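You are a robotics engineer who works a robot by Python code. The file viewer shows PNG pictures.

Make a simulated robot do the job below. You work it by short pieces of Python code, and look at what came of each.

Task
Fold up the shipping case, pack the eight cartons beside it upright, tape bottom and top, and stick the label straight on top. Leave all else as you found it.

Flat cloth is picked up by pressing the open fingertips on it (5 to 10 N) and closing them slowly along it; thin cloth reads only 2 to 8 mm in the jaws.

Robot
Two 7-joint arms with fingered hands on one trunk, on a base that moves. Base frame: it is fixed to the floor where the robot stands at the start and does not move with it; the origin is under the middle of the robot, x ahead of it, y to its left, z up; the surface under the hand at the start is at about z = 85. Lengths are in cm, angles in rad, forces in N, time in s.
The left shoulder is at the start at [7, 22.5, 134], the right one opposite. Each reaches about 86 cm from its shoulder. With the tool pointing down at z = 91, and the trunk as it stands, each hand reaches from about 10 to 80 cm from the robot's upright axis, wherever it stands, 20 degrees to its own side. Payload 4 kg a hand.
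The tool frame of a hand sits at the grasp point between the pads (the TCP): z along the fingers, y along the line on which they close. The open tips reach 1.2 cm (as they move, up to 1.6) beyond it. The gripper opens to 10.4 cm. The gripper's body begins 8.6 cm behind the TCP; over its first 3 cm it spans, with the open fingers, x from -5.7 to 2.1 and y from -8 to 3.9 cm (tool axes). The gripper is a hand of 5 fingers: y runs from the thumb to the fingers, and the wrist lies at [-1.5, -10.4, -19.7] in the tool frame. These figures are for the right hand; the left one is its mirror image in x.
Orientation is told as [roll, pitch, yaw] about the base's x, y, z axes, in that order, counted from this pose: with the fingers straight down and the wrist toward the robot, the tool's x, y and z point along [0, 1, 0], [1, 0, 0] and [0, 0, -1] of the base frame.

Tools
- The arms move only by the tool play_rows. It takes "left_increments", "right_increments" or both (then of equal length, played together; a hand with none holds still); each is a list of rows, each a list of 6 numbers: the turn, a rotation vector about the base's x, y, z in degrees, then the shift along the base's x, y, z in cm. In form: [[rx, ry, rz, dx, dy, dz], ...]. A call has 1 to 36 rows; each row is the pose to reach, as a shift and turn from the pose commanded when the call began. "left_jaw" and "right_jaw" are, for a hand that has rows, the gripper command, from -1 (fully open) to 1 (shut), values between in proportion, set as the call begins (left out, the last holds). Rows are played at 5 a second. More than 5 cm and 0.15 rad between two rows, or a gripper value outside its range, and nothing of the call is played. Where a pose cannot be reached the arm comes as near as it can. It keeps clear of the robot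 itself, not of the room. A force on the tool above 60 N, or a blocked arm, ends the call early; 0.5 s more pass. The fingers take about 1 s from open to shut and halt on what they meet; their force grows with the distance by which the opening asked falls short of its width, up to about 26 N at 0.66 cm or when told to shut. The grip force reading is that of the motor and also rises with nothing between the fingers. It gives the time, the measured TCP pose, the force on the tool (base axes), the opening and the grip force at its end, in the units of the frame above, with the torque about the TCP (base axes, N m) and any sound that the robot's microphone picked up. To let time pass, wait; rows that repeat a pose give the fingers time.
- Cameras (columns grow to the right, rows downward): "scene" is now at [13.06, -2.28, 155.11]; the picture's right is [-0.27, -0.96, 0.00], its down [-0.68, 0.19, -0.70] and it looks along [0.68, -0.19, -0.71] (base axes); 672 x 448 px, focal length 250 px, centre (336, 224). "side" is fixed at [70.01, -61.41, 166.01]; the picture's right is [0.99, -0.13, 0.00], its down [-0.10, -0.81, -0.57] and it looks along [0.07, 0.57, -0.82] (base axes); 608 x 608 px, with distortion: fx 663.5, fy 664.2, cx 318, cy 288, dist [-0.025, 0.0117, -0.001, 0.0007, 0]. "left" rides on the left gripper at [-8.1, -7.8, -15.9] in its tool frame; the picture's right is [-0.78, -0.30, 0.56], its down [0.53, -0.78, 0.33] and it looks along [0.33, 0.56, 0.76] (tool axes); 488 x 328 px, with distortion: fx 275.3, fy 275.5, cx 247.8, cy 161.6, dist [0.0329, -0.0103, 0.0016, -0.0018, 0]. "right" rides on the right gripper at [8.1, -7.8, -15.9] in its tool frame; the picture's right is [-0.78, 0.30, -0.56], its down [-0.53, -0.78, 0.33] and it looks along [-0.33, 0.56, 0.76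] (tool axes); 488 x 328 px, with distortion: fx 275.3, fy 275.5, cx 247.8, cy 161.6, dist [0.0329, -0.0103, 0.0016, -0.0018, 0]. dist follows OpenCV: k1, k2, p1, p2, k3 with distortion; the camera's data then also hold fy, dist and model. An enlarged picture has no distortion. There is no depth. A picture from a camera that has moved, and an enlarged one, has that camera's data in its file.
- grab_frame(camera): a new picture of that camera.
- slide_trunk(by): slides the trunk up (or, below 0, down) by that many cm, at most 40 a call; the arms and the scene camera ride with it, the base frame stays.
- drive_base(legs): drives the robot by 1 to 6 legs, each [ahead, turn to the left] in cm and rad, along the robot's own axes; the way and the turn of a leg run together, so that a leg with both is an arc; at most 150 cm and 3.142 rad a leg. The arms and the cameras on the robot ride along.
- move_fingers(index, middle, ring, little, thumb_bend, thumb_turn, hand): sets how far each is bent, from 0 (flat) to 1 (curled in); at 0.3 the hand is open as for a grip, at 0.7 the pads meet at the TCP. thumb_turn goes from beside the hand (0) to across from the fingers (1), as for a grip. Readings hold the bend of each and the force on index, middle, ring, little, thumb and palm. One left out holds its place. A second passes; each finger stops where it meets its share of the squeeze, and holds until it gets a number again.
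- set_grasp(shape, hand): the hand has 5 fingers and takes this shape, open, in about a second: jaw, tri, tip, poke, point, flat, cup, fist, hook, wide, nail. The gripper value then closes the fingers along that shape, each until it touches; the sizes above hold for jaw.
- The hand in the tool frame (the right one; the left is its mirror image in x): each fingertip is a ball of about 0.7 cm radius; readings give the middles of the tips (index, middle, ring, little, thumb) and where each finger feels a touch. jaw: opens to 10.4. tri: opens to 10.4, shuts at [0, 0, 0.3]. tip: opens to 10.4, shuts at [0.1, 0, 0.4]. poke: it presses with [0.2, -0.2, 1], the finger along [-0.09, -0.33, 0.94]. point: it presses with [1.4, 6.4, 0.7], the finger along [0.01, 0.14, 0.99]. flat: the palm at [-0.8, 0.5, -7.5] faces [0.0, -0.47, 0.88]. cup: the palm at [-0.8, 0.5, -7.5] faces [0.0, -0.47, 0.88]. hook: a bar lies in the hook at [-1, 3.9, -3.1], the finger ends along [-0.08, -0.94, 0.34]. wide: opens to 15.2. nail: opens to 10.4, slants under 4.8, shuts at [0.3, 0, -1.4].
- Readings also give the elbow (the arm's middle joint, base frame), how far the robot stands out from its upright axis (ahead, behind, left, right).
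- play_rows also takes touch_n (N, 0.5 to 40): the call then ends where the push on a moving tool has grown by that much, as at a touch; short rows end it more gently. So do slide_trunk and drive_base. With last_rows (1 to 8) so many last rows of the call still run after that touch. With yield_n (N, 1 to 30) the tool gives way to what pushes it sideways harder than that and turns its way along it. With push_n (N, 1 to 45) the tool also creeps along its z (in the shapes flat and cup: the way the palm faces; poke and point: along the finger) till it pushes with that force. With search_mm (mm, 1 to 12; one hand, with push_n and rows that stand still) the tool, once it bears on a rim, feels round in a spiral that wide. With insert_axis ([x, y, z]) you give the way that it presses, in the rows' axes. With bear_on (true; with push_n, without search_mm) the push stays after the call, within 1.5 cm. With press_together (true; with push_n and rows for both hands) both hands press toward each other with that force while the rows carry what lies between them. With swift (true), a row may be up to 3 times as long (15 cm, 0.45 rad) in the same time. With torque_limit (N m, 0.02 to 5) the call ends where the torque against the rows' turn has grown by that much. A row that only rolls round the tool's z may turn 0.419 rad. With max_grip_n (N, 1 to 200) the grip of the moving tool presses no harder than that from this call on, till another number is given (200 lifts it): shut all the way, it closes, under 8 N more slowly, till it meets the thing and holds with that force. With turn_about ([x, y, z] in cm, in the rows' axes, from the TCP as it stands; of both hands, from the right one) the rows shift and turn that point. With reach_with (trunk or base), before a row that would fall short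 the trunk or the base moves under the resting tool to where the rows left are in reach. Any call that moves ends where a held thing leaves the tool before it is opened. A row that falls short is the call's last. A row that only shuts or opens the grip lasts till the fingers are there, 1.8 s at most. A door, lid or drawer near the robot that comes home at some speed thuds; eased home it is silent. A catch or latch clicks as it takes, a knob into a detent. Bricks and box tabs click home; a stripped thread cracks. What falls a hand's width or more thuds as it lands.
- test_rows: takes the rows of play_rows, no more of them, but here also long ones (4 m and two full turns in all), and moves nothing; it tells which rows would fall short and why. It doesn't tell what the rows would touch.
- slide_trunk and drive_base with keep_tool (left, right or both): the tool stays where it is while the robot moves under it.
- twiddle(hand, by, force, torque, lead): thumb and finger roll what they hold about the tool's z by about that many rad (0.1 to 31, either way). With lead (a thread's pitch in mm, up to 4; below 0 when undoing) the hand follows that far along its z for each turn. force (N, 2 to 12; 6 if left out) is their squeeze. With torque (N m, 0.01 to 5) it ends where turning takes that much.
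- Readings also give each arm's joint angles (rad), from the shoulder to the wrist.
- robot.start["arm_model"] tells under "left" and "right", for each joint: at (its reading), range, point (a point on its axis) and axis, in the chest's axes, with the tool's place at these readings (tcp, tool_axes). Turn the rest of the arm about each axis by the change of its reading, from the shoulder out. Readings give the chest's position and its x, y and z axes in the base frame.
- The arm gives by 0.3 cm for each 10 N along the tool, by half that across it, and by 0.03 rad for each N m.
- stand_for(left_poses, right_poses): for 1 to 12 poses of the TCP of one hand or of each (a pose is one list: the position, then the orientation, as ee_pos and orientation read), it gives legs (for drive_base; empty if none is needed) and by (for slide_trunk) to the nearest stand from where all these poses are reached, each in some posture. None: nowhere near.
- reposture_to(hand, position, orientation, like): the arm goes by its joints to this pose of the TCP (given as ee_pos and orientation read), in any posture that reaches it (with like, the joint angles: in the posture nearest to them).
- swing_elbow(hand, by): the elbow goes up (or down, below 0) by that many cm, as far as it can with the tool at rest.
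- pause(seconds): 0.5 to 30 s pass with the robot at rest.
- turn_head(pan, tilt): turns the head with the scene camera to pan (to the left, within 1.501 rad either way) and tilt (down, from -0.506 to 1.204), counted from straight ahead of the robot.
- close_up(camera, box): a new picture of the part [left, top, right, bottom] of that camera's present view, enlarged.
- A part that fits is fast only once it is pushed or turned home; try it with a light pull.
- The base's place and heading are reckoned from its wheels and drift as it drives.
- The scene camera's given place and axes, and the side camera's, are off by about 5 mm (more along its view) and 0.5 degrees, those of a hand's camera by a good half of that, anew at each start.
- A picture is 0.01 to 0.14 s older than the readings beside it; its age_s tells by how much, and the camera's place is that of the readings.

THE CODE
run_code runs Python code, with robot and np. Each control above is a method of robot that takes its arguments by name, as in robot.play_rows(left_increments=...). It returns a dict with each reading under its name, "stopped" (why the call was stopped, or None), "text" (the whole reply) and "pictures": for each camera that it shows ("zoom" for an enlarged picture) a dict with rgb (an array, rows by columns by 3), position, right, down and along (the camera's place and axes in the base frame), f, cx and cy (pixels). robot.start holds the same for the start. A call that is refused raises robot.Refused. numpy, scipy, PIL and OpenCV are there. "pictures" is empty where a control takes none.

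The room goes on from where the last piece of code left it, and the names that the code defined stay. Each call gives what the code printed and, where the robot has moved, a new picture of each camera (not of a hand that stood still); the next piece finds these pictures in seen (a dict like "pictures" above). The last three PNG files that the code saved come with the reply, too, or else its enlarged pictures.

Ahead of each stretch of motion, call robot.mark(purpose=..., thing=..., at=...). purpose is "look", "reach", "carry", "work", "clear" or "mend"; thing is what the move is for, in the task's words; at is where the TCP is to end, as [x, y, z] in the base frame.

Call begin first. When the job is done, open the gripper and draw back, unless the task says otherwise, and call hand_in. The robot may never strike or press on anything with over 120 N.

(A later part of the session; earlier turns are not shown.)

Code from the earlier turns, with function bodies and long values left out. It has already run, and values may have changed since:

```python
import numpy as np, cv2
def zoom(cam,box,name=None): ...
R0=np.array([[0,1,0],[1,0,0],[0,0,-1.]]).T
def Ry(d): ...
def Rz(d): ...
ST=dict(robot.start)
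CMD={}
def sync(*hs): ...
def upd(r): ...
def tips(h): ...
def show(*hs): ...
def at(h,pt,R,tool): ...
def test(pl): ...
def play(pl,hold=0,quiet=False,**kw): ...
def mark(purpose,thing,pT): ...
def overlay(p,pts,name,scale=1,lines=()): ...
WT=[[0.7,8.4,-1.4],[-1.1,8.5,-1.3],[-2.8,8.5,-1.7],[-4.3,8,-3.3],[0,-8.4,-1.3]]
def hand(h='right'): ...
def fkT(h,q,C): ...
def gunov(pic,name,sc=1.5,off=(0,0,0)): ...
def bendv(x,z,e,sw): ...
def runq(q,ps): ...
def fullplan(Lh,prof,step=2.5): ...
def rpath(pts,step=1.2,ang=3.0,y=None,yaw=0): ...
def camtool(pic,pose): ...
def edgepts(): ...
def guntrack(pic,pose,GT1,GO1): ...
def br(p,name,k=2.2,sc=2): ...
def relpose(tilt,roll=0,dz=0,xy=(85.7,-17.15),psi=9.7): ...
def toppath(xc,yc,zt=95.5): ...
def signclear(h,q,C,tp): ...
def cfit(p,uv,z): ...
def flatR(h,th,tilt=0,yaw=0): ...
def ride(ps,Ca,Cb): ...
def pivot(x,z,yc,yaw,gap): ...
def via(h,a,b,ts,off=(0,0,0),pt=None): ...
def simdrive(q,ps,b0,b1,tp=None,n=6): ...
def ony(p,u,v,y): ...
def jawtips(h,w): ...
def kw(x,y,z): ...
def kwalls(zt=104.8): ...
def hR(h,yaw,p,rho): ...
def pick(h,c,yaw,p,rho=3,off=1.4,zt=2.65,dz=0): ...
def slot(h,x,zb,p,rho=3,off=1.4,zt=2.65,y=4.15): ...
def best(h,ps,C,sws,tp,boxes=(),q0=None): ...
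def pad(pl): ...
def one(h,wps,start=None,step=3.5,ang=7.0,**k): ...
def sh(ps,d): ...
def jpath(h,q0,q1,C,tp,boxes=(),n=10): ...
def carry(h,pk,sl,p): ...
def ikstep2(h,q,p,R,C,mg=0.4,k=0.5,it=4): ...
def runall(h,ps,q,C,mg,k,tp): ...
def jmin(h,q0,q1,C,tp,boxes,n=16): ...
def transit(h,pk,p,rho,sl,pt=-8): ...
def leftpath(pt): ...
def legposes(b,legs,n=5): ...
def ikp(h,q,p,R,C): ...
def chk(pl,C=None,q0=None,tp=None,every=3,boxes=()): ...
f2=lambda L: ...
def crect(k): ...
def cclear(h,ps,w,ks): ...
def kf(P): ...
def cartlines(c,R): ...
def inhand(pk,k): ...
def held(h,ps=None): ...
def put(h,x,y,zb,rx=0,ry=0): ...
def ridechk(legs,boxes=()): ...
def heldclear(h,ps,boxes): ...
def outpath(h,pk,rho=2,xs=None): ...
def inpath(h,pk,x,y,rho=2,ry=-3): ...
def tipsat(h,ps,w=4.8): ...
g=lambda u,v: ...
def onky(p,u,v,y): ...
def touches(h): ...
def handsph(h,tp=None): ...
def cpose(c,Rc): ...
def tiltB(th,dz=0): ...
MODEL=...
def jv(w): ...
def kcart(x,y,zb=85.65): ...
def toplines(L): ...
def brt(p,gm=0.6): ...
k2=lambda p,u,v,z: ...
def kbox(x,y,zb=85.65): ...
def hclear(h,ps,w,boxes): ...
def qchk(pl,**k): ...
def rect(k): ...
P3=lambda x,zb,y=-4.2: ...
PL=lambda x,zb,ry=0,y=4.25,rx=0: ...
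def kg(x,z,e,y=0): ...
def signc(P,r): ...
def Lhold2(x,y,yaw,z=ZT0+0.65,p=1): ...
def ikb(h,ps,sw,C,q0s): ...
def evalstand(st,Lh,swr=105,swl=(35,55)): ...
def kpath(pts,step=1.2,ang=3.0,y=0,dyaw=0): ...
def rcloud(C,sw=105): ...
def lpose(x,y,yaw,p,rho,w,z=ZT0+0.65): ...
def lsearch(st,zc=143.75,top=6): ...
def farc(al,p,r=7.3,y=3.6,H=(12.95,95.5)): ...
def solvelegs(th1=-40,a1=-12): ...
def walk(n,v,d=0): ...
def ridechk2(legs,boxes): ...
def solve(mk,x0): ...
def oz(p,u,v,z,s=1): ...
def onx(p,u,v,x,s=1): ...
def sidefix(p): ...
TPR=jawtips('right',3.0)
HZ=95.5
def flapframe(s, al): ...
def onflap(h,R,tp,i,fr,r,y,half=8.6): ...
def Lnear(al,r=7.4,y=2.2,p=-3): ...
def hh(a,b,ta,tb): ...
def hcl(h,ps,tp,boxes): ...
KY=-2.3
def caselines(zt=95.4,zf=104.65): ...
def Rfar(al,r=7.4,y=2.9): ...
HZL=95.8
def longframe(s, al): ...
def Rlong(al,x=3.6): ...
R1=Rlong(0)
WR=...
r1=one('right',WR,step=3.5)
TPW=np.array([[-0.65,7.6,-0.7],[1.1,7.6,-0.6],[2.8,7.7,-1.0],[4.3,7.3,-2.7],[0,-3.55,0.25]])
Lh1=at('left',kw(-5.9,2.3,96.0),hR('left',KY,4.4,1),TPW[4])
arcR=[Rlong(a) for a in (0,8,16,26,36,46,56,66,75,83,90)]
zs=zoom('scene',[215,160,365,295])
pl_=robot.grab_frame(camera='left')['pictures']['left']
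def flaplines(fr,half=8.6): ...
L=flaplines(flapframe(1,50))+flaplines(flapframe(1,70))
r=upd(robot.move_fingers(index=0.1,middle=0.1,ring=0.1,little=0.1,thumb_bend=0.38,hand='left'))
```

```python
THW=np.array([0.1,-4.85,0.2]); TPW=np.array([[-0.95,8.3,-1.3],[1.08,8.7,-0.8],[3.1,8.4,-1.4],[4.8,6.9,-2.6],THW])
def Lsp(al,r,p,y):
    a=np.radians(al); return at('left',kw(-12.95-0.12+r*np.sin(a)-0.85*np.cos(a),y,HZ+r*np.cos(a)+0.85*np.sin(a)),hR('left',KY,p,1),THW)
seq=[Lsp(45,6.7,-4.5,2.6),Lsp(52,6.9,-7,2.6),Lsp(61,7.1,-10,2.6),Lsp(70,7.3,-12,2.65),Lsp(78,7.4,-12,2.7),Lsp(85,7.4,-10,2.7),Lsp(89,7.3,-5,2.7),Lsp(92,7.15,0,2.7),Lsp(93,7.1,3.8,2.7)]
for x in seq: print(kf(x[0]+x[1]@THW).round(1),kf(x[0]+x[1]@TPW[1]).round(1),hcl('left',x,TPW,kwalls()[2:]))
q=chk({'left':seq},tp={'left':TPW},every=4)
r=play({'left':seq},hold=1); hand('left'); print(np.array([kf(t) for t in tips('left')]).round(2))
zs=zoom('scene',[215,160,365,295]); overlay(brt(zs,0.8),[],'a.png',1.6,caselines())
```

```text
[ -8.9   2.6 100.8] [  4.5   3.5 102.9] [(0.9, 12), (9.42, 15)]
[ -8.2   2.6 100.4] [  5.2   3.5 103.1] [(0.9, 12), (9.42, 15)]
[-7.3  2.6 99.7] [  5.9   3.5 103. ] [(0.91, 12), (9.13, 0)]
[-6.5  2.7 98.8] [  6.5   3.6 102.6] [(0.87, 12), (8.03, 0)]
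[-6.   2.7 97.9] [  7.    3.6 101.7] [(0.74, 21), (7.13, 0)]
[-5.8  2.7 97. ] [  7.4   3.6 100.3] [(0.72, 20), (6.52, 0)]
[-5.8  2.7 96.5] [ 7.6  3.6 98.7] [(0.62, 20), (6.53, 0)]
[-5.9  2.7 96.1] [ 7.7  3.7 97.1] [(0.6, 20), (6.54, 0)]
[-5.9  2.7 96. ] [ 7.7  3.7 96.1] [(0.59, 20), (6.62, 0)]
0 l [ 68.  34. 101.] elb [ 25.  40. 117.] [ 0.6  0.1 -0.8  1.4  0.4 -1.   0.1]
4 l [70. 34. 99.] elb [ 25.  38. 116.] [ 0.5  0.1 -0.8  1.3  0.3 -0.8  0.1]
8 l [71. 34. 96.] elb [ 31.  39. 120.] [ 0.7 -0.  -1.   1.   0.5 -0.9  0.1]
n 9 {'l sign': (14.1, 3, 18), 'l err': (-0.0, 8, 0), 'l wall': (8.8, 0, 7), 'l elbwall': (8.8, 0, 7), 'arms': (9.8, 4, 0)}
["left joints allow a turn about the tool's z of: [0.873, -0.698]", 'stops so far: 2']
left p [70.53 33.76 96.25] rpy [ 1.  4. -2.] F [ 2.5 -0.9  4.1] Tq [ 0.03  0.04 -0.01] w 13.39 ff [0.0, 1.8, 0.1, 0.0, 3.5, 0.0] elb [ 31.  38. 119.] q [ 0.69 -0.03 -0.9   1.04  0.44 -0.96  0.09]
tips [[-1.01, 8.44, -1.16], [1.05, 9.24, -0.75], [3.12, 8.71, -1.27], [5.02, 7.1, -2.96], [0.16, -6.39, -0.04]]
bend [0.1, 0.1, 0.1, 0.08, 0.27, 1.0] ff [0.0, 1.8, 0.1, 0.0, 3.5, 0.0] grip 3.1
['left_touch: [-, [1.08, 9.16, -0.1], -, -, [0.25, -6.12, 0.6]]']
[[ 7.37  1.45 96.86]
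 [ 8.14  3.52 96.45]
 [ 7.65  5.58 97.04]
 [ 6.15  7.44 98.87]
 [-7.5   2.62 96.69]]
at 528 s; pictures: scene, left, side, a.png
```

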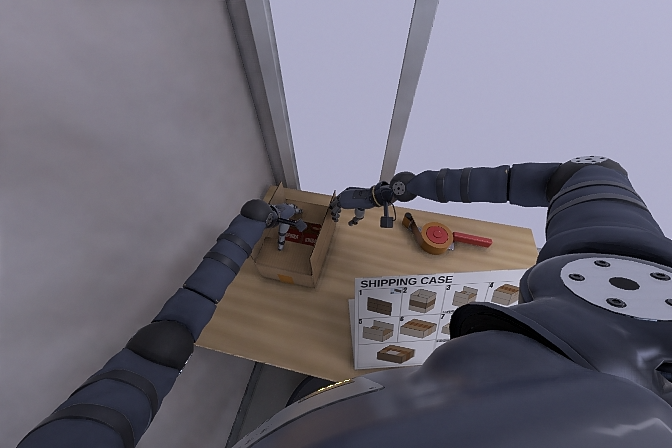

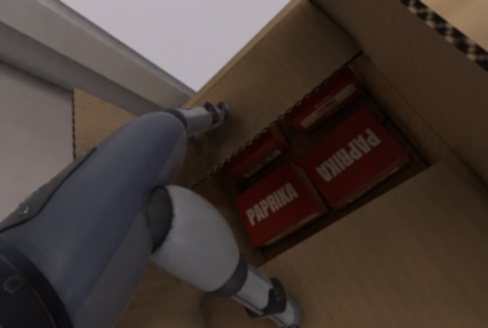

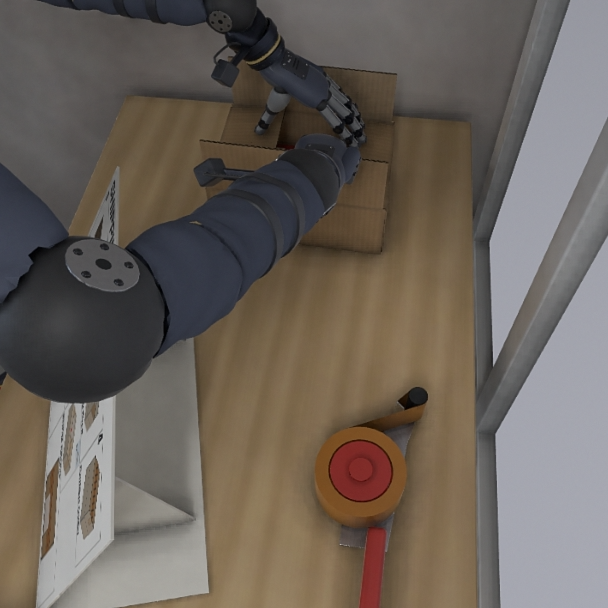

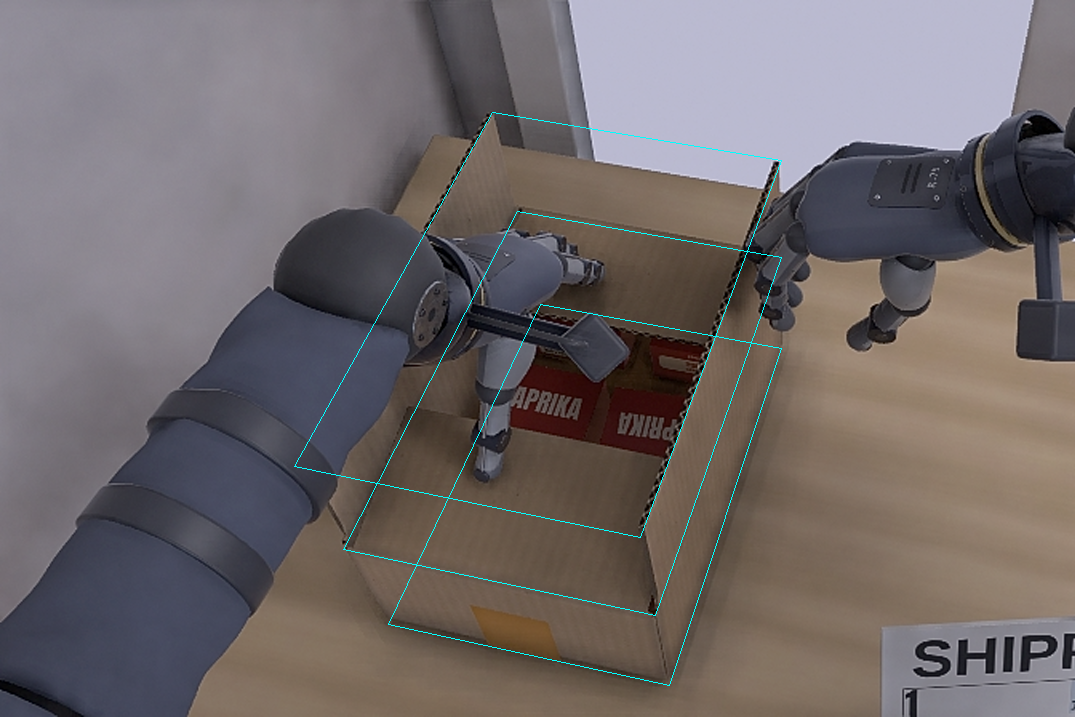

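```python
def Rlong(al,x=3.4):
    t=al/90; return onflap('right',hR('right',KY+90,-12+11*t,0),TPR,0,longframe(-1,al),6.4-1.1*t,x,half=12.8)
Lh1=sh(CMD['left'],(0,0,-0.75)); TPa=np.array(ST['left_fingertips'])
arcR=[Rlong(a) for a in (0,6,13,21,30,39,48,57,66,74,81,86)]
print([hh(Lh1,x,TPa,TPR)[0] for x in arcR+[Rlong(90)]])
mark('work','right long top flap of the shipping case',Rlong(90)[0])
r=play({'left':[sh(CMD['left'],(0,0,-0.4))]+[Lh1]*(len(arcR)-1),'right':arcR},hold=1)
print(np.array([kf(t) for t in tips('left')]).round(2)); print(np.array([kf(t) for t in tips('right')]).round(2))
zs=zoom('scene',[215,160,365,295]); overlay(brt(zs,0.8),[],'a.png',1.6,caselines())
```

```text
[9.6, 8.8, 7.8, 6.7, 5.5, 4.2, 3.1, 2.4, 1.8, 1.5, 1.1, 0.8, 0.7]
["left joints allow a turn about the tool's z of: [0.873, -0.698]", "right joints allow a turn about the tool's z of: [0.0, 0.0]", 'stops so far: 2']
left p [70.54 33.85 95.34] rpy [ 1.  3. -2.] F [2.3 0.4 5. ] Tq [ 0.05 -0.03  0.08] w 13.38 ff [0.0, 2.3, 0.0, 0.0, 3.2, 0.1] elb [ 30.  38. 119.] q [ 0.69 -0.04 -0.9   1.01  0.44 -0.94  0.08]
right p [75.04 25.14 97.92] rpy [-0. -2. 88.] F [-0.1 -1.5  5.4] Tq [0.15 0.01 0.02] w 2.86 ff [1.8, 4.4, 0.0, 0.0, 0.1, 0.1] elb [ 70. -12. 132.] q [ 1.14  0.75 -1.74  1.41  1.5  -0.4  -0.28]
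[[ 7.46  1.47 96.09]
 [ 8.07  3.73 95.55]
 [ 7.65  5.66 96.17]
 [ 6.14  7.52 97.99]
 [-7.49  2.71 95.75]]
[[ 3.19 -3.7  97.6 ]
 [ 4.86 -3.57 97.52]
 [ 6.4  -3.61 98.02]
 [ 8.08 -3.51 99.22]
 [ 3.82 -8.21 97.6 ]]
at 531 s; pictures: scene, right, left, side, a.png
```

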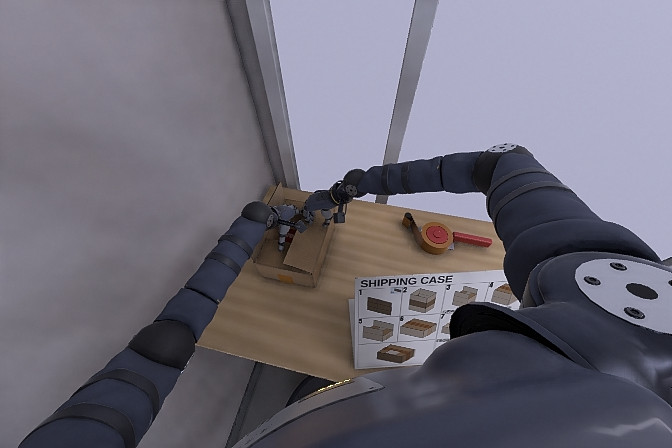

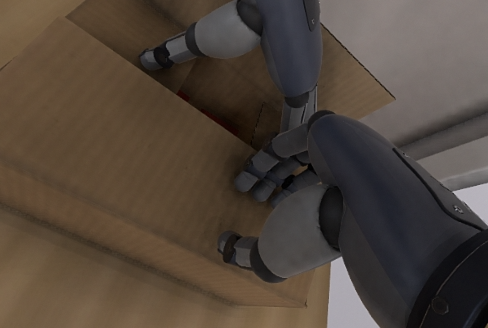

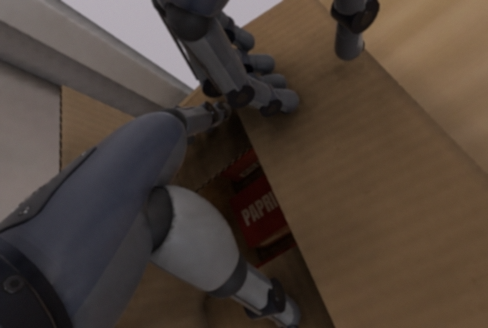

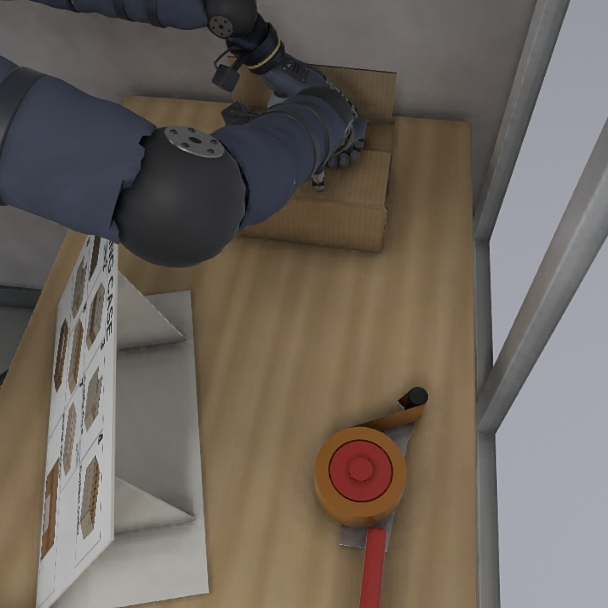

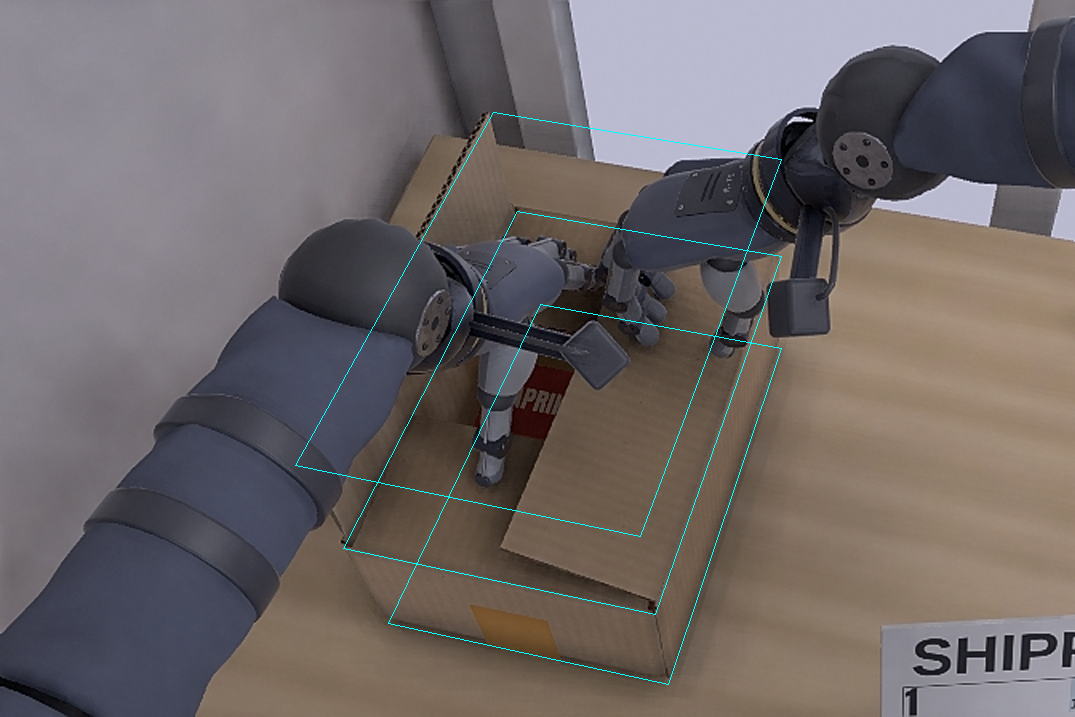

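```python
cr=CMD['right']
r=play({'right':[sh(cr,(0,0.05*i,-0.3*i)) for i in range(1,7)]},touch_n=8)
print(np.array([kf(t) for t in tips('right')]).round(2)); print(kf(CMD['right'][0]),kf(CMD['left'][0])); show('left')
zs=zoom('scene',[215,160,365,295]); overlay(brt(zs,0.8),[],'a.png',1.6,caselines()[:2])
```

```text
STOPPED: stopped in row 6 (right hand): the force on the tool changed by as much as was asked; the commanded pose now lies on the row's line, as far along as the tool got
["right joints allow a turn about the tool's z of: [0.0, 0.0]", 'stops so far: 2', "stopped in row 6 (right hand): the force on the tool changed by as much as was asked; the commanded pose now lies on the row's line, as far along as the tool got"]
right p [75.16 25.79 97.01] rpy [-0. -2. 88.] F [-0.8 -0.4  3.8] Tq [0.09 0.   0.01] w 2.85 ff [2.9, 1.4, 0.0, 0.0, 0.1, 0.1] elb [ 70. -12. 132.] q [ 1.11  0.72 -1.72  1.36  1.52 -0.39 -0.33]
[[ 3.28 -3.3  96.69]
 [ 4.98 -3.12 96.77]
 [ 6.5  -2.96 97.13]
 [ 8.18 -2.87 98.33]
 [ 3.92 -7.55 96.68]]
[ 3.83 -5.31 97.01] [-1.08  2.6  95.1 ]
left p [70.7  33.92 95.45] rpy [ 1.  3. -2.] F [-0.4  1.1  0.8] Tq [ 0.03 -0.02 -0.01] w 13.59 ff [0.1, 0.4, 0.0, 0.1, 0.5, 0.0] elb [ 30.  38. 119.] q [ 0.69 -0.04 -0.9   1.02  0.43 -0.93  0.08]
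at 533 s; pictures: scene, right, side, a.png
```

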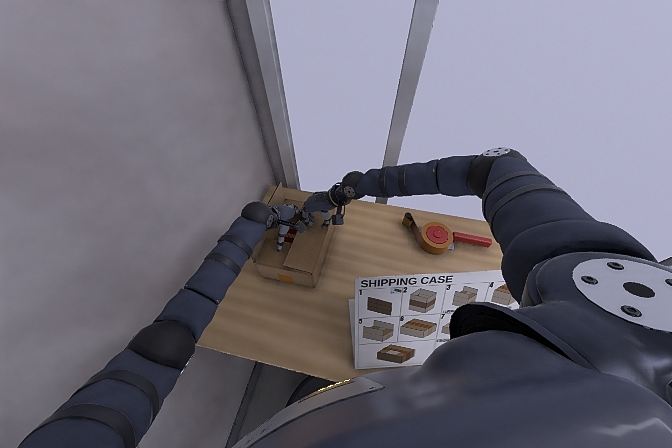

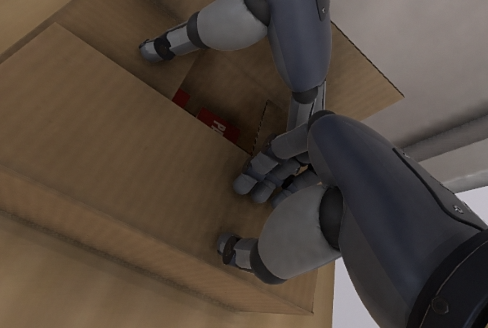

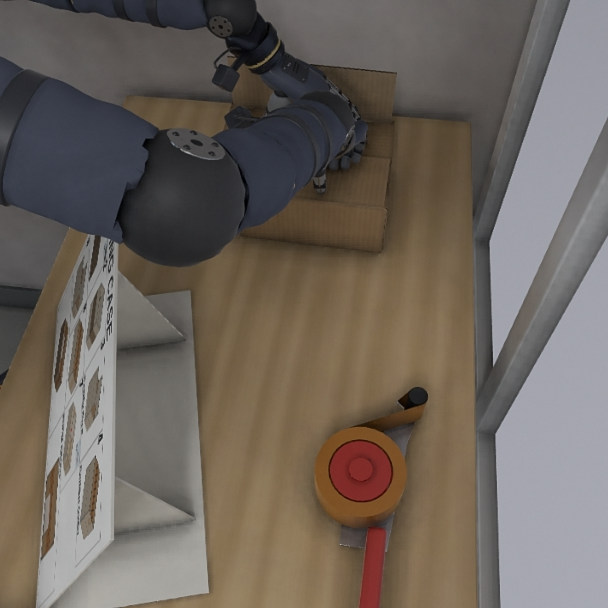

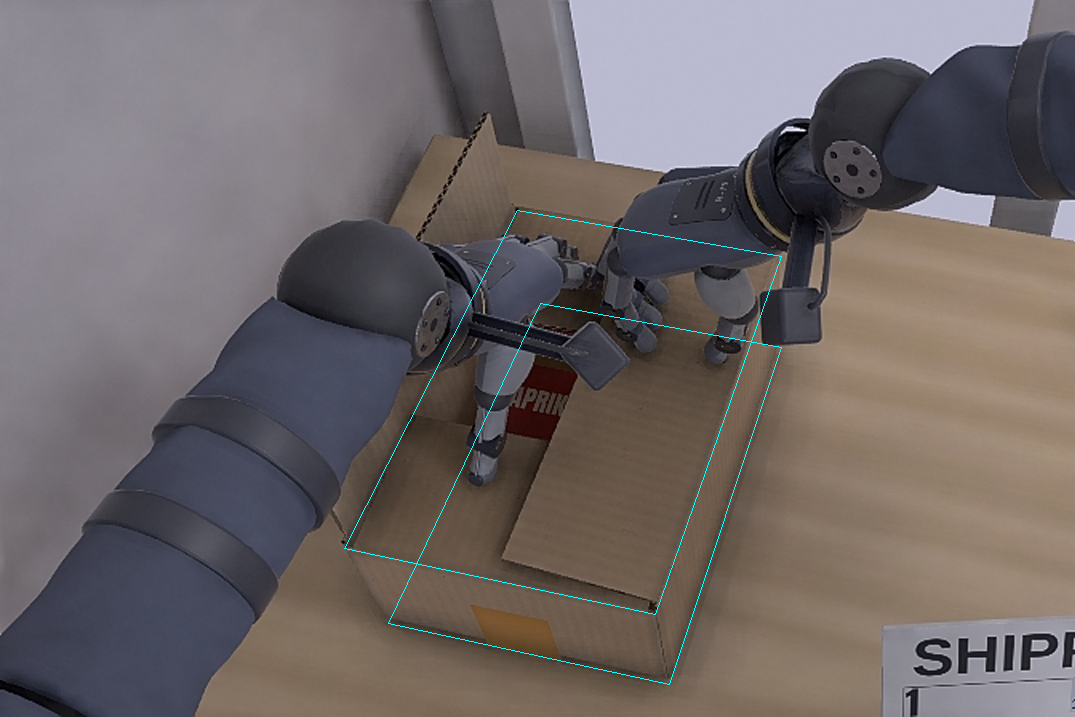

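```python
sync('left'); cr=CMD['right']; cl=CMD['left']
Rp=(cr[0]+Rz(KY)@np.array([2.3,-0.2,-1.15]),cr[1])
TP8=np.array([[-0.6,4.8,0.43],[1.08,4.85,0.5],[2.78,4.9,0.0],[4.25,4.9,-1.55],[0,-4.89,0.36]])
def Llong(al,yaw=-48):
    x=np.interp(al,[0,15,70,90],[-6.8,-6.8,-10,-10.2]); r=np.interp(al,[0,45,90],[7.4,7.2,6.0]); p=np.interp(al,[0,60,90],[-2,-4,-1])
    return onflap('left',hR('left',KY+yaw,p,0),TP8,4,longframe(1,al),r,x,half=13.2)
L1=Llong(0)
WL=[sh(cl,(0,0,3.5)),(kw(-2,3.0,104.5),hR('left',KY-10,1,0)),(kw(-3.2,5.6,107.2),hR('left',KY-32,-2,0)),sh(L1,(0,0.9,2.8)),sh(L1,(0,0.8,0))]
l1=one('left',WL,step=3.5,ang=8)
arcL=[Llong(a) for a in (0,6,13,21,30,39,48,57,66,74,81,86,90)]
print([hcl('left',x,TP8,[kwalls()[2]])[0][0] for x in l1]); print([hh(x,Rp,TP8,TPR)[0] for x in l1+arcL])
print(np.array([kf(t) for t in TP8@arcL[-1][1].T+arcL[-1][0]]).round(1))
full={'left':l1+arcL,'right':[Rp]*(len(l1)+len(arcL))}
q=chk(full,tp={'left':TP8,'right':TPR},every=4)
MODEL[:]=[.6,1]; q=chk(full,tp={'left':TP8,'right':TPR},every=0); MODEL[:]=[.5,.5]; test(full)
```

```text
[0.76, 1.23, 1.75, 2.63, 2.37, 1.5, 1.11, 1.19, 0.94, 0.8]
[0.8, 1.3, 3.0, 3.6, 4.7, 5.8, 6.4, 6.9, 6.7, 6.1, 5.6, 5.0, 4.4, 3.9, 3.4, 3.2, 3.0, 3.0, 3.3, 3.6, 3.4, 3.3, 3.2]
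[[ -4.2  -4.6  96.8]
 [ -2.9  -3.5  96.7]
 [ -1.6  -2.4  97.2]
 [ -0.5  -1.4  98.8]
 [-10.2   3.   96.7]]
0 l [71. 34. 97.] elb [ 31.  39. 119.] [ 0.7 -0.  -0.9  1.1  0.5 -1.   0.1] || r [77. 25. 96.] elb [ 69. -11. 131.] [ 1.1  0.7 -1.7  1.2  1.7 -0.4 -0.5]
4 l [ 69.  36. 106.] elb [ 29.  44. 122.] [ 0.8  0.2 -0.9  1.3  0.9 -1.1 -0.3] || r [77. 25. 96.] elb [ 69. -11. 131.] [ 1.1  0.7 -1.7  1.2  1.7 -0.4 -0.5]
8 l [ 68.  39. 106.] elb [ 31.  45. 125.] [ 0.9  0.1 -0.9  1.   1.3 -1.2 -1. ] || r [77. 25. 96.] elb [ 69. -11. 131.] [ 1.1  0.7 -1.7  1.2  1.7 -0.4 -0.5]
12 l [ 68.  36. 104.] elb [ 31.  44. 124.] [ 0.9  0.1 -0.9  1.   1.3 -1.2 -1. ] || r [77. 25. 96.] elb [ 69. -11. 131.] [ 1.1  0.7 -1.7  1.2  1.7 -0.4 -0.5]
16 l [ 66.  32. 102.] elb [ 29.  44. 121.] [ 0.8  0.1 -0.9  1.2  1.2 -1.1 -0.9] || r [77. 25. 96.] elb [ 69. -11. 131.] [ 1.1  0.7 -1.7  1.2  1.7 -0.4 -0.5]
20 l [65. 31. 98.] elb [ 28.  43. 120.] [ 0.7  0.1 -1.   1.2  1.2 -1.1 -0.9] || r [77. 25. 96.] elb [ 69. -11. 131.] [ 1.1  0.7 -1.7  1.2  1.7 -0.4 -0.5]
22 l [65. 31. 97.] elb [ 28.  42. 120.] [ 0.7  0.1 -1.   1.1  1.2 -1.1 -0.9] || r [77. 25. 96.] elb [ 69. -11. 131.] [ 1.1  0.7 -1.7  1.2  1.7 -0.4 -0.5]
n 23 {'l sign': (15.9, 0, 18), 'l err': (-0.0, 22, 0), 'l wall': (2.1, 8, 17), 'l elbwall': (2.9, 7, 7), 'r sign': (14.3, 22, 18), 'r err': (-0.0, 22, 0), 'arms': (0.8, 0, 0)}
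n 23 {'l sign': (15.9, 0, 18), 'l err': (-0.0, 22, 0), 'l wall': (0.9, 6, 7), 'l elbwall': (0.9, 6, 7), 'r sign': (14.3, 22, 18), 'r err': (-0.0, 22, 0), 'arms': (0.8, 0, 0)}
TEST: every row is in reach
at 533 s; pictures: scene, side
```

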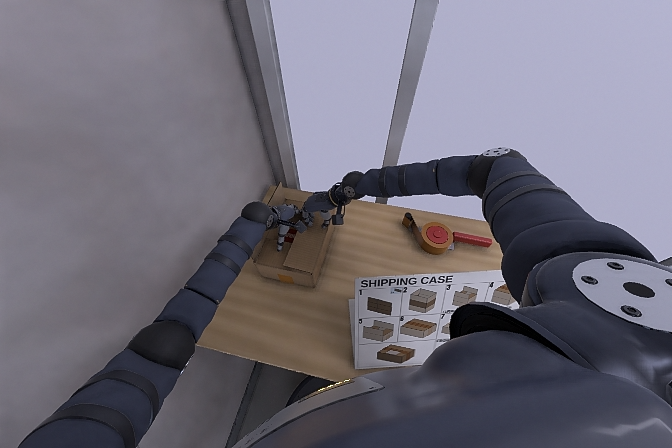

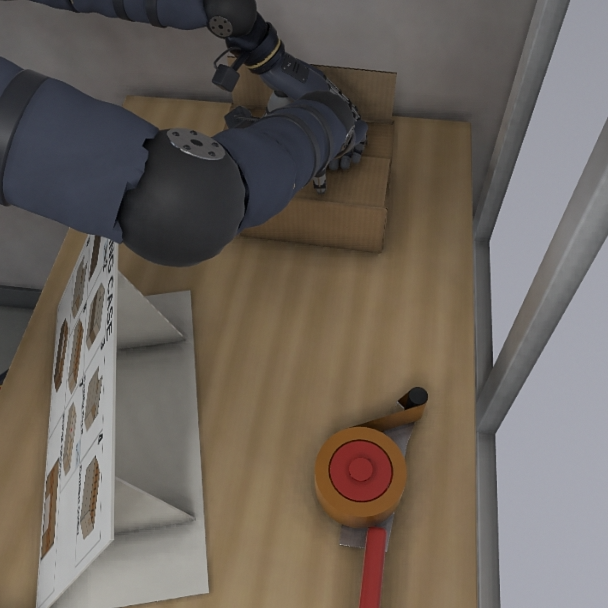

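```python
ex=Rz(KY)[:,0]
rr=[(cr[0]+ex*0.9+[0,-0.1,-0.05],cr[1]),(cr[0]+ex*2.0+[0,-0.2,-0.2],cr[1]),(cr[0]+ex*2.0+[0,-0.2,-0.7],cr[1]),(cr[0]+ex*2.0+[0,-0.2,-1.15],cr[1])]
mark('reach','left long top flap of the shipping case',l1[-1][0])
r=play({'right':rr,'left':[cl,cl,sh(cl,(0,0,0.8)),sh(cl,(0,0,3.0))]})
if not r['stopped']:
    l1=one('left',WL[1:],step=3.5,ang=8)
    r=play({'left':l1},left_jaw=-0.6,max_grip_n=200); show('right')
print(np.array([kf(t) for t in tips('right')]).round(2)); print(ST['left_fingertips'])
zs=zoom('scene',[215,160,365,295]); overlay(brt(zs,0.8),[],'a.png',1.6,caselines()[:2])
```

```text
STOPPED: stopped in row 2 (left hand): the held thing left the tool; the commanded pose is now the measured one
["left joints allow a turn about the tool's z of: [0.873, -0.698]", "right joints allow a turn about the tool's z of: [0.0, 0.0]", 'stops so far: 2', 'stopped in row 2 (left hand): the held thing left the tool; the commanded pose is now the measured one']
right p [75.46 25.94 97.26] rpy [-0. -3. 88.] F [ 1.6 -1.6  4.3] Tq [ 0.12  0.05 -0.03] w 3.06 ff [4.6, 0.1, 0.0, 0.1, 0.0, 0.0] elb [ 69. -12. 132.] q [ 1.11  0.73 -1.72  1.37  1.52 -0.39 -0.33]
left p [70.85 33.93 95.48] rpy [ 1.  3. -2.] F [ 0.5 -0.4  1.3] Tq [ 0.02 -0.08 -0.01] w 13.48 ff [0.0, 1.2, 0.1, 0.0, 0.1, 0.0] elb [ 31.  38. 119.] q [ 0.69 -0.04 -0.9   1.02  0.44 -0.93  0.08]
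[[ 3.49 -2.86 96.95]
 [ 5.3  -2.94 96.91]
 [ 6.78 -2.8  97.39]
 [ 8.47 -2.72 98.59]
 [ 4.21 -7.39 96.91]]
[[-1.07, 8.52, -1.27], [1.05, 9.31, -0.78], [3.12, 8.71, -1.27], [5.02, 7.1, -2.96], [1.34, -6.23, -0.19]]
at 534 s; pictures: scene, side, a.png
```

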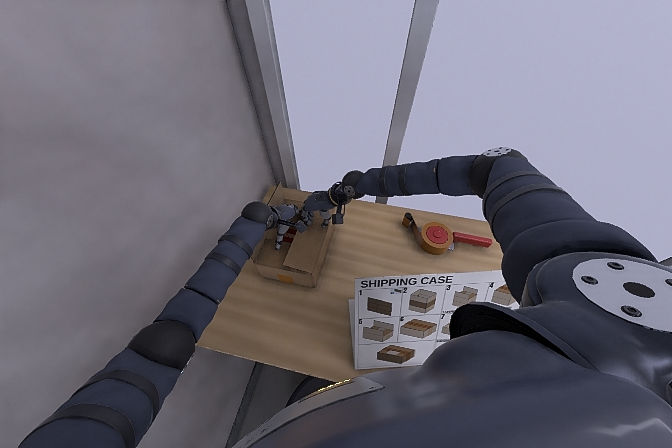

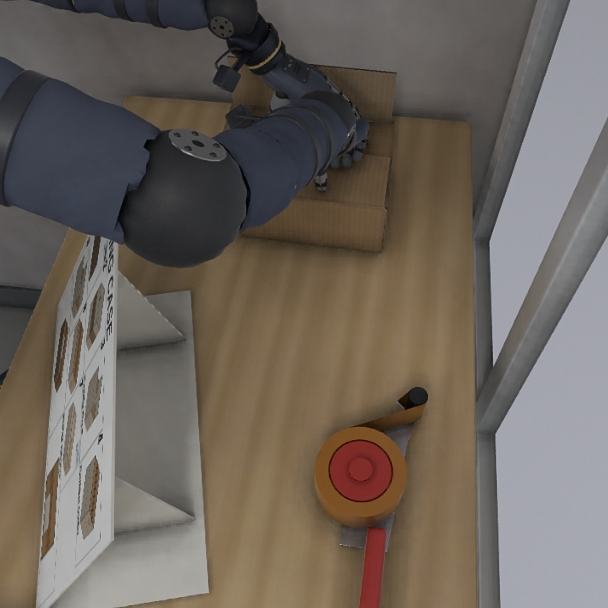

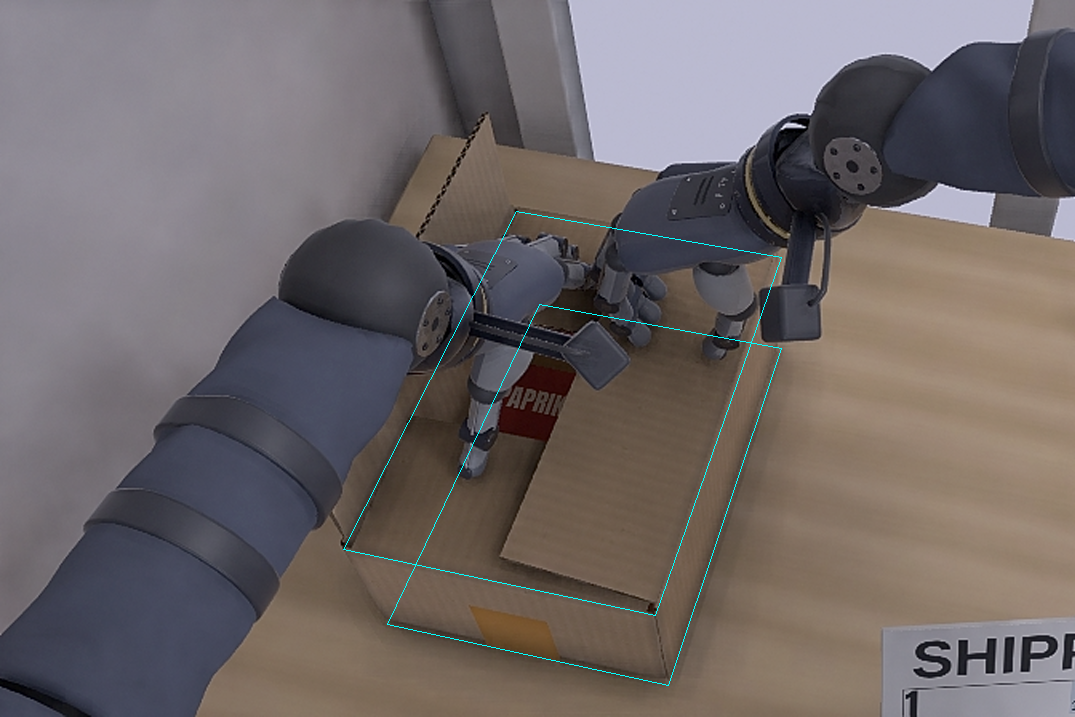

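```python
sync(); cl=CMD['left']; c2=CMD['right']
Rp=(cr[0]+ex*2.0+[0,-0.2,-1.1],cr[1])
rr=[(c2[0]+ex*0.9+[0,-0.2,-0.2],cr[1]),(Rp[0]+[0,0,0.9],cr[1]),(Rp[0]+[0,0,0.4],cr[1]),Rp]
r=play({'right':rr,'left':[cl,cl,sh(cl,(0,0,0.8)),sh(cl,(0,0,3.0))]})
if not r['stopped']:
    l1=one('left',WL[1:],step=3.5,ang=8)
    r=play({'left':l1},left_jaw=-0.6,max_grip_n=200); show('right')
print(np.array([kf(t) for t in tips('right')]).round(2)); print(ST['left_fingertips'])
zs=zoom('scene',[215,160,365,295]); overlay(brt(zs,0.8),[],'a.png',1.6,caselines()[:2])
```

```text
["left joints allow a turn about the tool's z of: [0.873, -0.698]", "right joints allow a turn about the tool's z of: [0.0, -1.047]", 'stops so far: 2']
right p [76.81 25.27 96.67] rpy [-0. -1. 88.] F [-0.5 -4.1 11.5] Tq [-0.16  0.03  0.03] w 2.95 ff [0.7, 2.9, 0.0, 0.0, 5.7, 0.1] elb [ 69. -11. 131.] q [ 1.09  0.7  -1.68  1.28  1.62 -0.44 -0.46]
left p [70.66 33.73 98.35] rpy [ 1.  3. -2.] F [ 0.  -0.2 -0.2] Tq [-0.   -0.02 -0.01] w 13.48 ff [0.1, 0.0, 0.0, 0.0, 0.0, 0.0] elb [ 31.  38. 119.] q [ 0.71 -0.02 -0.89  1.09  0.44 -1.01  0.1 ]
["left joints allow a turn about the tool's z of: [0.524, -2.094]", 'stops so far: 2']
left p [ 68.21  38.52 103.66] rpy [  0.  -2. -50.] F [-0.4 -0.2  0.9] Tq [-0.02 -0.03 -0.01] w 8.36 ff [0.0, 0.0, 0.0, 0.0, 0.0, 0.0] elb [ 31.  44. 124.] q [ 0.88  0.1  -0.8   0.95  1.22 -1.23 -1.06]
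right p [77.05 26.07 96.53] rpy [-0. -3. 88.] F [ 0.   3.3 13. ] Tq [ 0.01  0.03 -0.01] w 2.93 ff [2.5, 3.2, 0.0, 0.0, 7.3, 0.1] elb [ 70. -11. 131.] q [ 1.08  0.7  -1.66  1.27  1.64 -0.42 -0.48]
[[ 5.08 -3.08 96.27]
 [ 6.69 -2.82 96.37]
 [ 8.37 -2.61 96.67]
 [10.05 -2.52 97.88]
 [ 5.57 -6.32 96.54]]
[[-0.55, 4.88, 0.42], [1.11, 4.89, 0.45], [2.82, 4.94, 0.0], [4.3, 4.93, -1.54], [-0.05, -5.02, 0.31]]
at 538 s; pictures: scene, right, left, side, a.png
```

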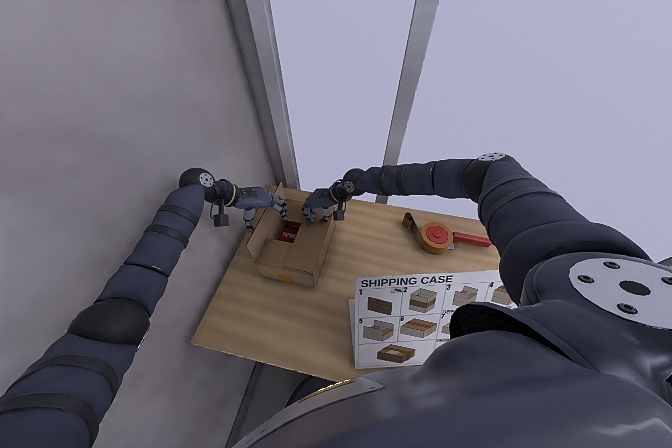

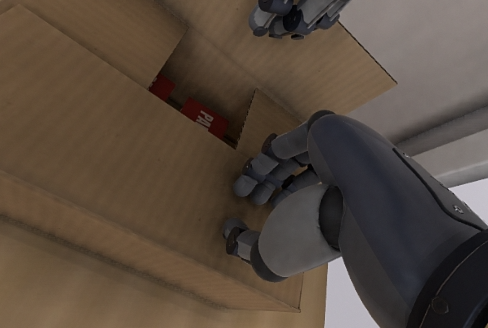

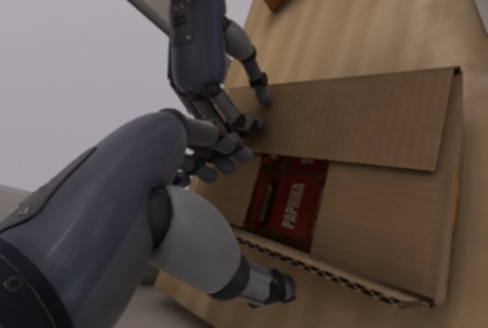

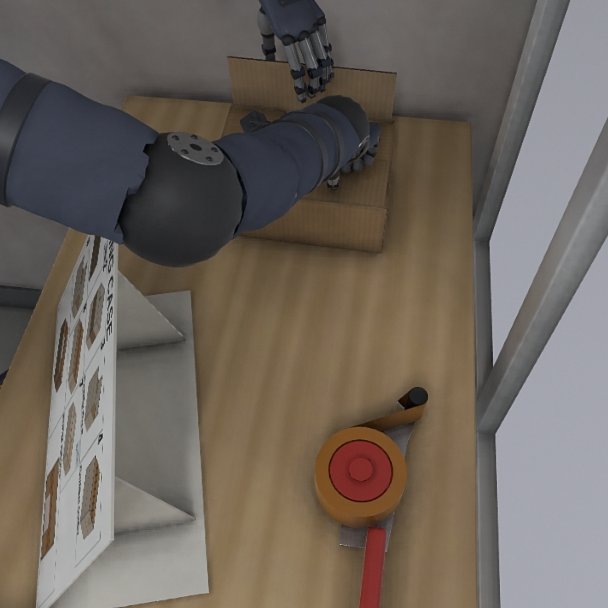

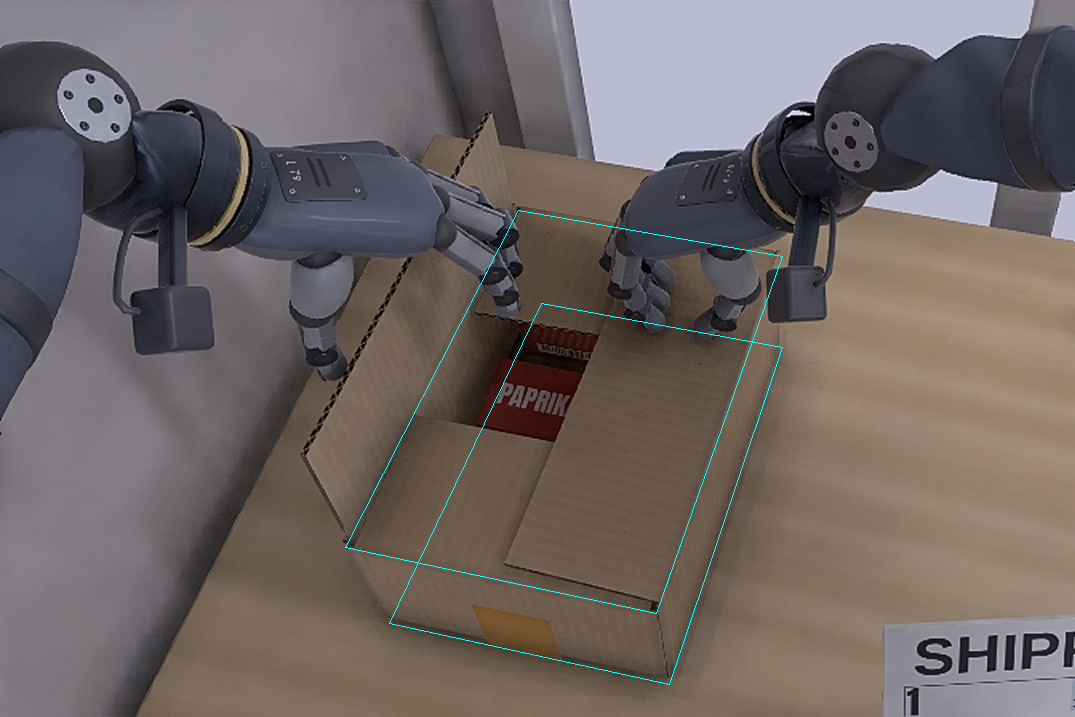

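```python
mark('work','left long top flap of the shipping case',arcL[-1][0])
r=play({'left':arcL+[sh(arcL[-1],(0,0,-0.35)),sh(arcL[-1],(0,0,-0.6))]},hold=1); show('right')
print(np.array([kf(t) for t in tips('left')]).round(2)); hand('left')
zs=zoom('scene',[215,160,365,295]); overlay(brt(zs,0.8),[],'a.png',1.6,caselines()[:2])
```

```text
["left joints allow a turn about the tool's z of: [0.873, -1.396]", 'stops so far: 2']
left p [64.42 30.68 96.84] rpy [  0.  -1. -50.] F [ 0.8 -2.9  5. ] Tq [0.13 0.19 0.02] w 8.21 ff [0.1, 0.0, 0.1, 0.1, 4.8, 0.1] elb [ 28.  41. 119.] q [ 0.68  0.09 -0.89  1.12  1.08 -1.11 -0.94]
right p [76.95 25.84 96.55] rpy [-0. -2. 88.] F [ 0.2  1.2 14. ] Tq [-0.02  0.11 -0.03] w 2.88 ff [4.8, 0.1, 0.0, 0.0, 8.9, 0.0] elb [ 69. -11. 131.] q [ 1.08  0.7  -1.67  1.27  1.64 -0.42 -0.48]
[[ -4.23  -4.85  96.5 ]
 [ -2.99  -3.75  96.48]
 [ -1.7   -2.64  96.94]
 [ -0.63  -1.62  98.48]
 [-10.65   2.85  96.47]]
tips [[-0.55, 4.88, 0.42], [1.11, 4.89, 0.45], [2.82, 4.94, 0.0], [4.3, 4.93, -1.54], [-0.15, -5.14, 0.28]]
bend [0.38, 0.38, 0.38, 0.39, 0.39, 0.98] ff [0.1, 0.0, 0.1, 0.1, 4.8, 0.1] grip 0.0
['left_touch: [-, -, -, -, [-0.51, -5.58, 1.01]]']
at 542 s; pictures: scene, left, side, a.png
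```

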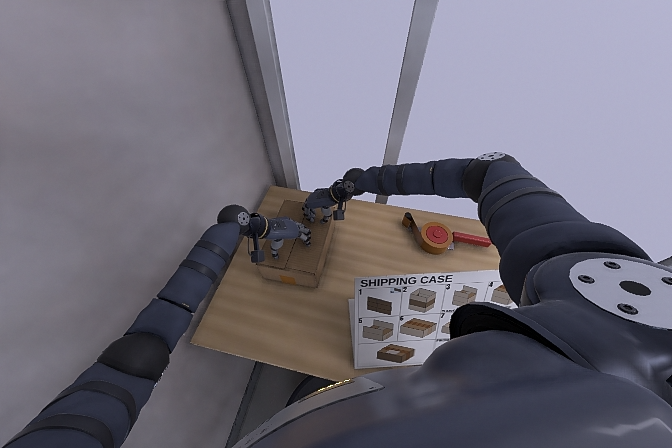

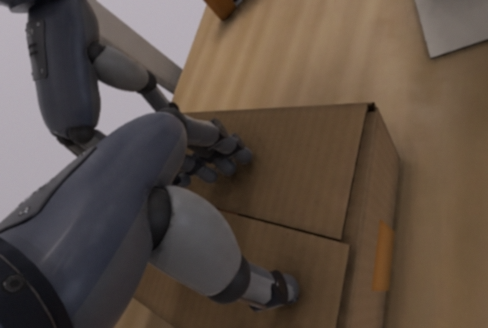

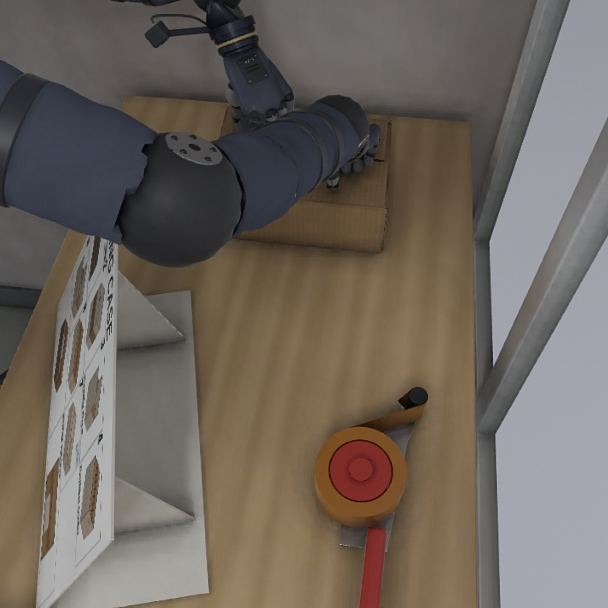

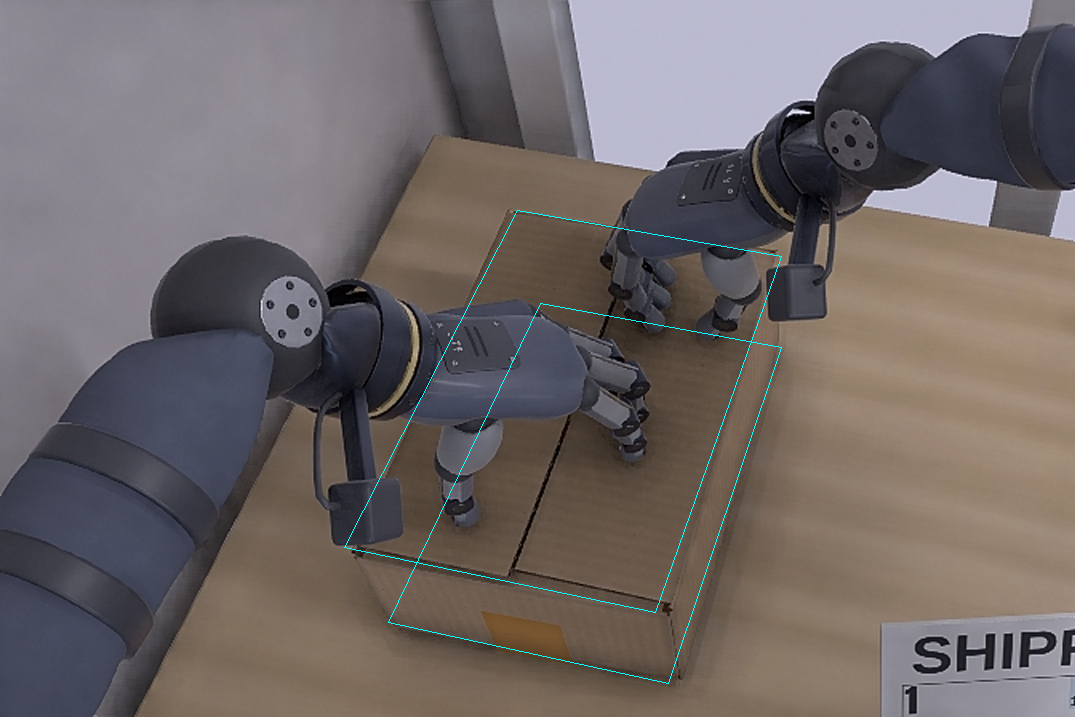

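```python
pts={'NRb':oz(zs,681,676,85,1.6),'NRc':oz(zs,668,608,95.5,1.6),'NLc':oz(zs,356,553,95.5,1.6),'FLc':oz(zs,510,209,95.5,1.6),'seamN':oz(zs,513,570,95.7,1.6),'seam2':oz(zs,614,303,95.7,1.6)}
print({k:v.round(2).tolist() for k,v in pts.items()})
RC0=np.array([84.7,-14.55,90.4]); PSI=-2.7
Rg=Rz(PSI+38)@Ry(5)@R0
gp=at('right',RC0+[0,0,-1.55],Rg,(-0.35,0,0)); print(gp[0])
cr=CMD['right']; cl=CMD['left']
WR=[sh(cr,(0.2,-0.6,3.5)),(np.array([81,13,104.]),hR('right',72,0,0)),(np.array([84.3,-5,101.5]),hR('right',48,4,0)),sh(gp,(0,0.5,6.0))]
r1=one('right',WR,step=4.2,ang=8)
full={'right':r1+one('right',[gp],start=r1[-1],step=2)}
q=chk(full,tp={'right':WT},every=2); test(full)
```

```text
{'NRb': [59.14, 21.98], 'NRc': [58.91, 21.98], 'NLc': [58.17, 40.06], 'FLc': [84.49, 40.35], 'seamN': [59.08, 31.0], 'seam2': [78.27, 31.05]}
[ 84.5  -14.26  88.85]
0 r [77. 25. 98.] elb [ 69. -12. 132.] [ 1.1  0.7 -1.7  1.3  1.6 -0.4 -0.5]
2 r [ 79.  21. 102.] elb [ 70. -17. 136.] [ 1.2  0.9 -1.7  1.5  1.5 -0.5 -0.2]
4 r [ 81.  13. 104.] elb [ 68. -23. 138.] [ 1.2  1.1 -1.7  1.6  1.4 -0.5 -0. ]
6 r [ 83.   5. 103.] elb [ 66. -27. 139.] [ 1.2  1.3 -1.8  1.7  1.4 -0.4  0.1]
8 r [ 84.  -3. 102.] elb [ 64. -31. 140.] [ 1.2  1.4 -1.8  1.6  1.3 -0.4  0.2]
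10 r [84. -9. 99.] elb [ 62. -32. 140.] [ 1.1  1.4 -1.8  1.6  1.3 -0.3  0.3]
12 r [ 84. -14.  95.] elb [ 62. -32. 139.] [ 1.   1.4 -1.8  1.5  1.1 -0.2  0.5]
14 r [ 84. -14.  93.] elb [ 63. -31. 138.] [ 0.9  1.4 -1.8  1.4  1.1 -0.1  0.6]
16 r [ 84. -14.  90.] elb [ 63. -30. 136.] [ 0.8  1.3 -1.8  1.3  1.  -0.   0.7]
17 r [ 84. -14.  89.] elb [ 63. -29. 135.] [ 0.8  1.3 -1.8  1.3  1.  -0.   0.7]
n 18 {'r sign': (7.8, 17, 13), 'r err': (-0.0, 17, 0), 'arms': (3.6, 0, 0)}
TEST: every row is in reach
at 542 s; pictures: scene, side
```

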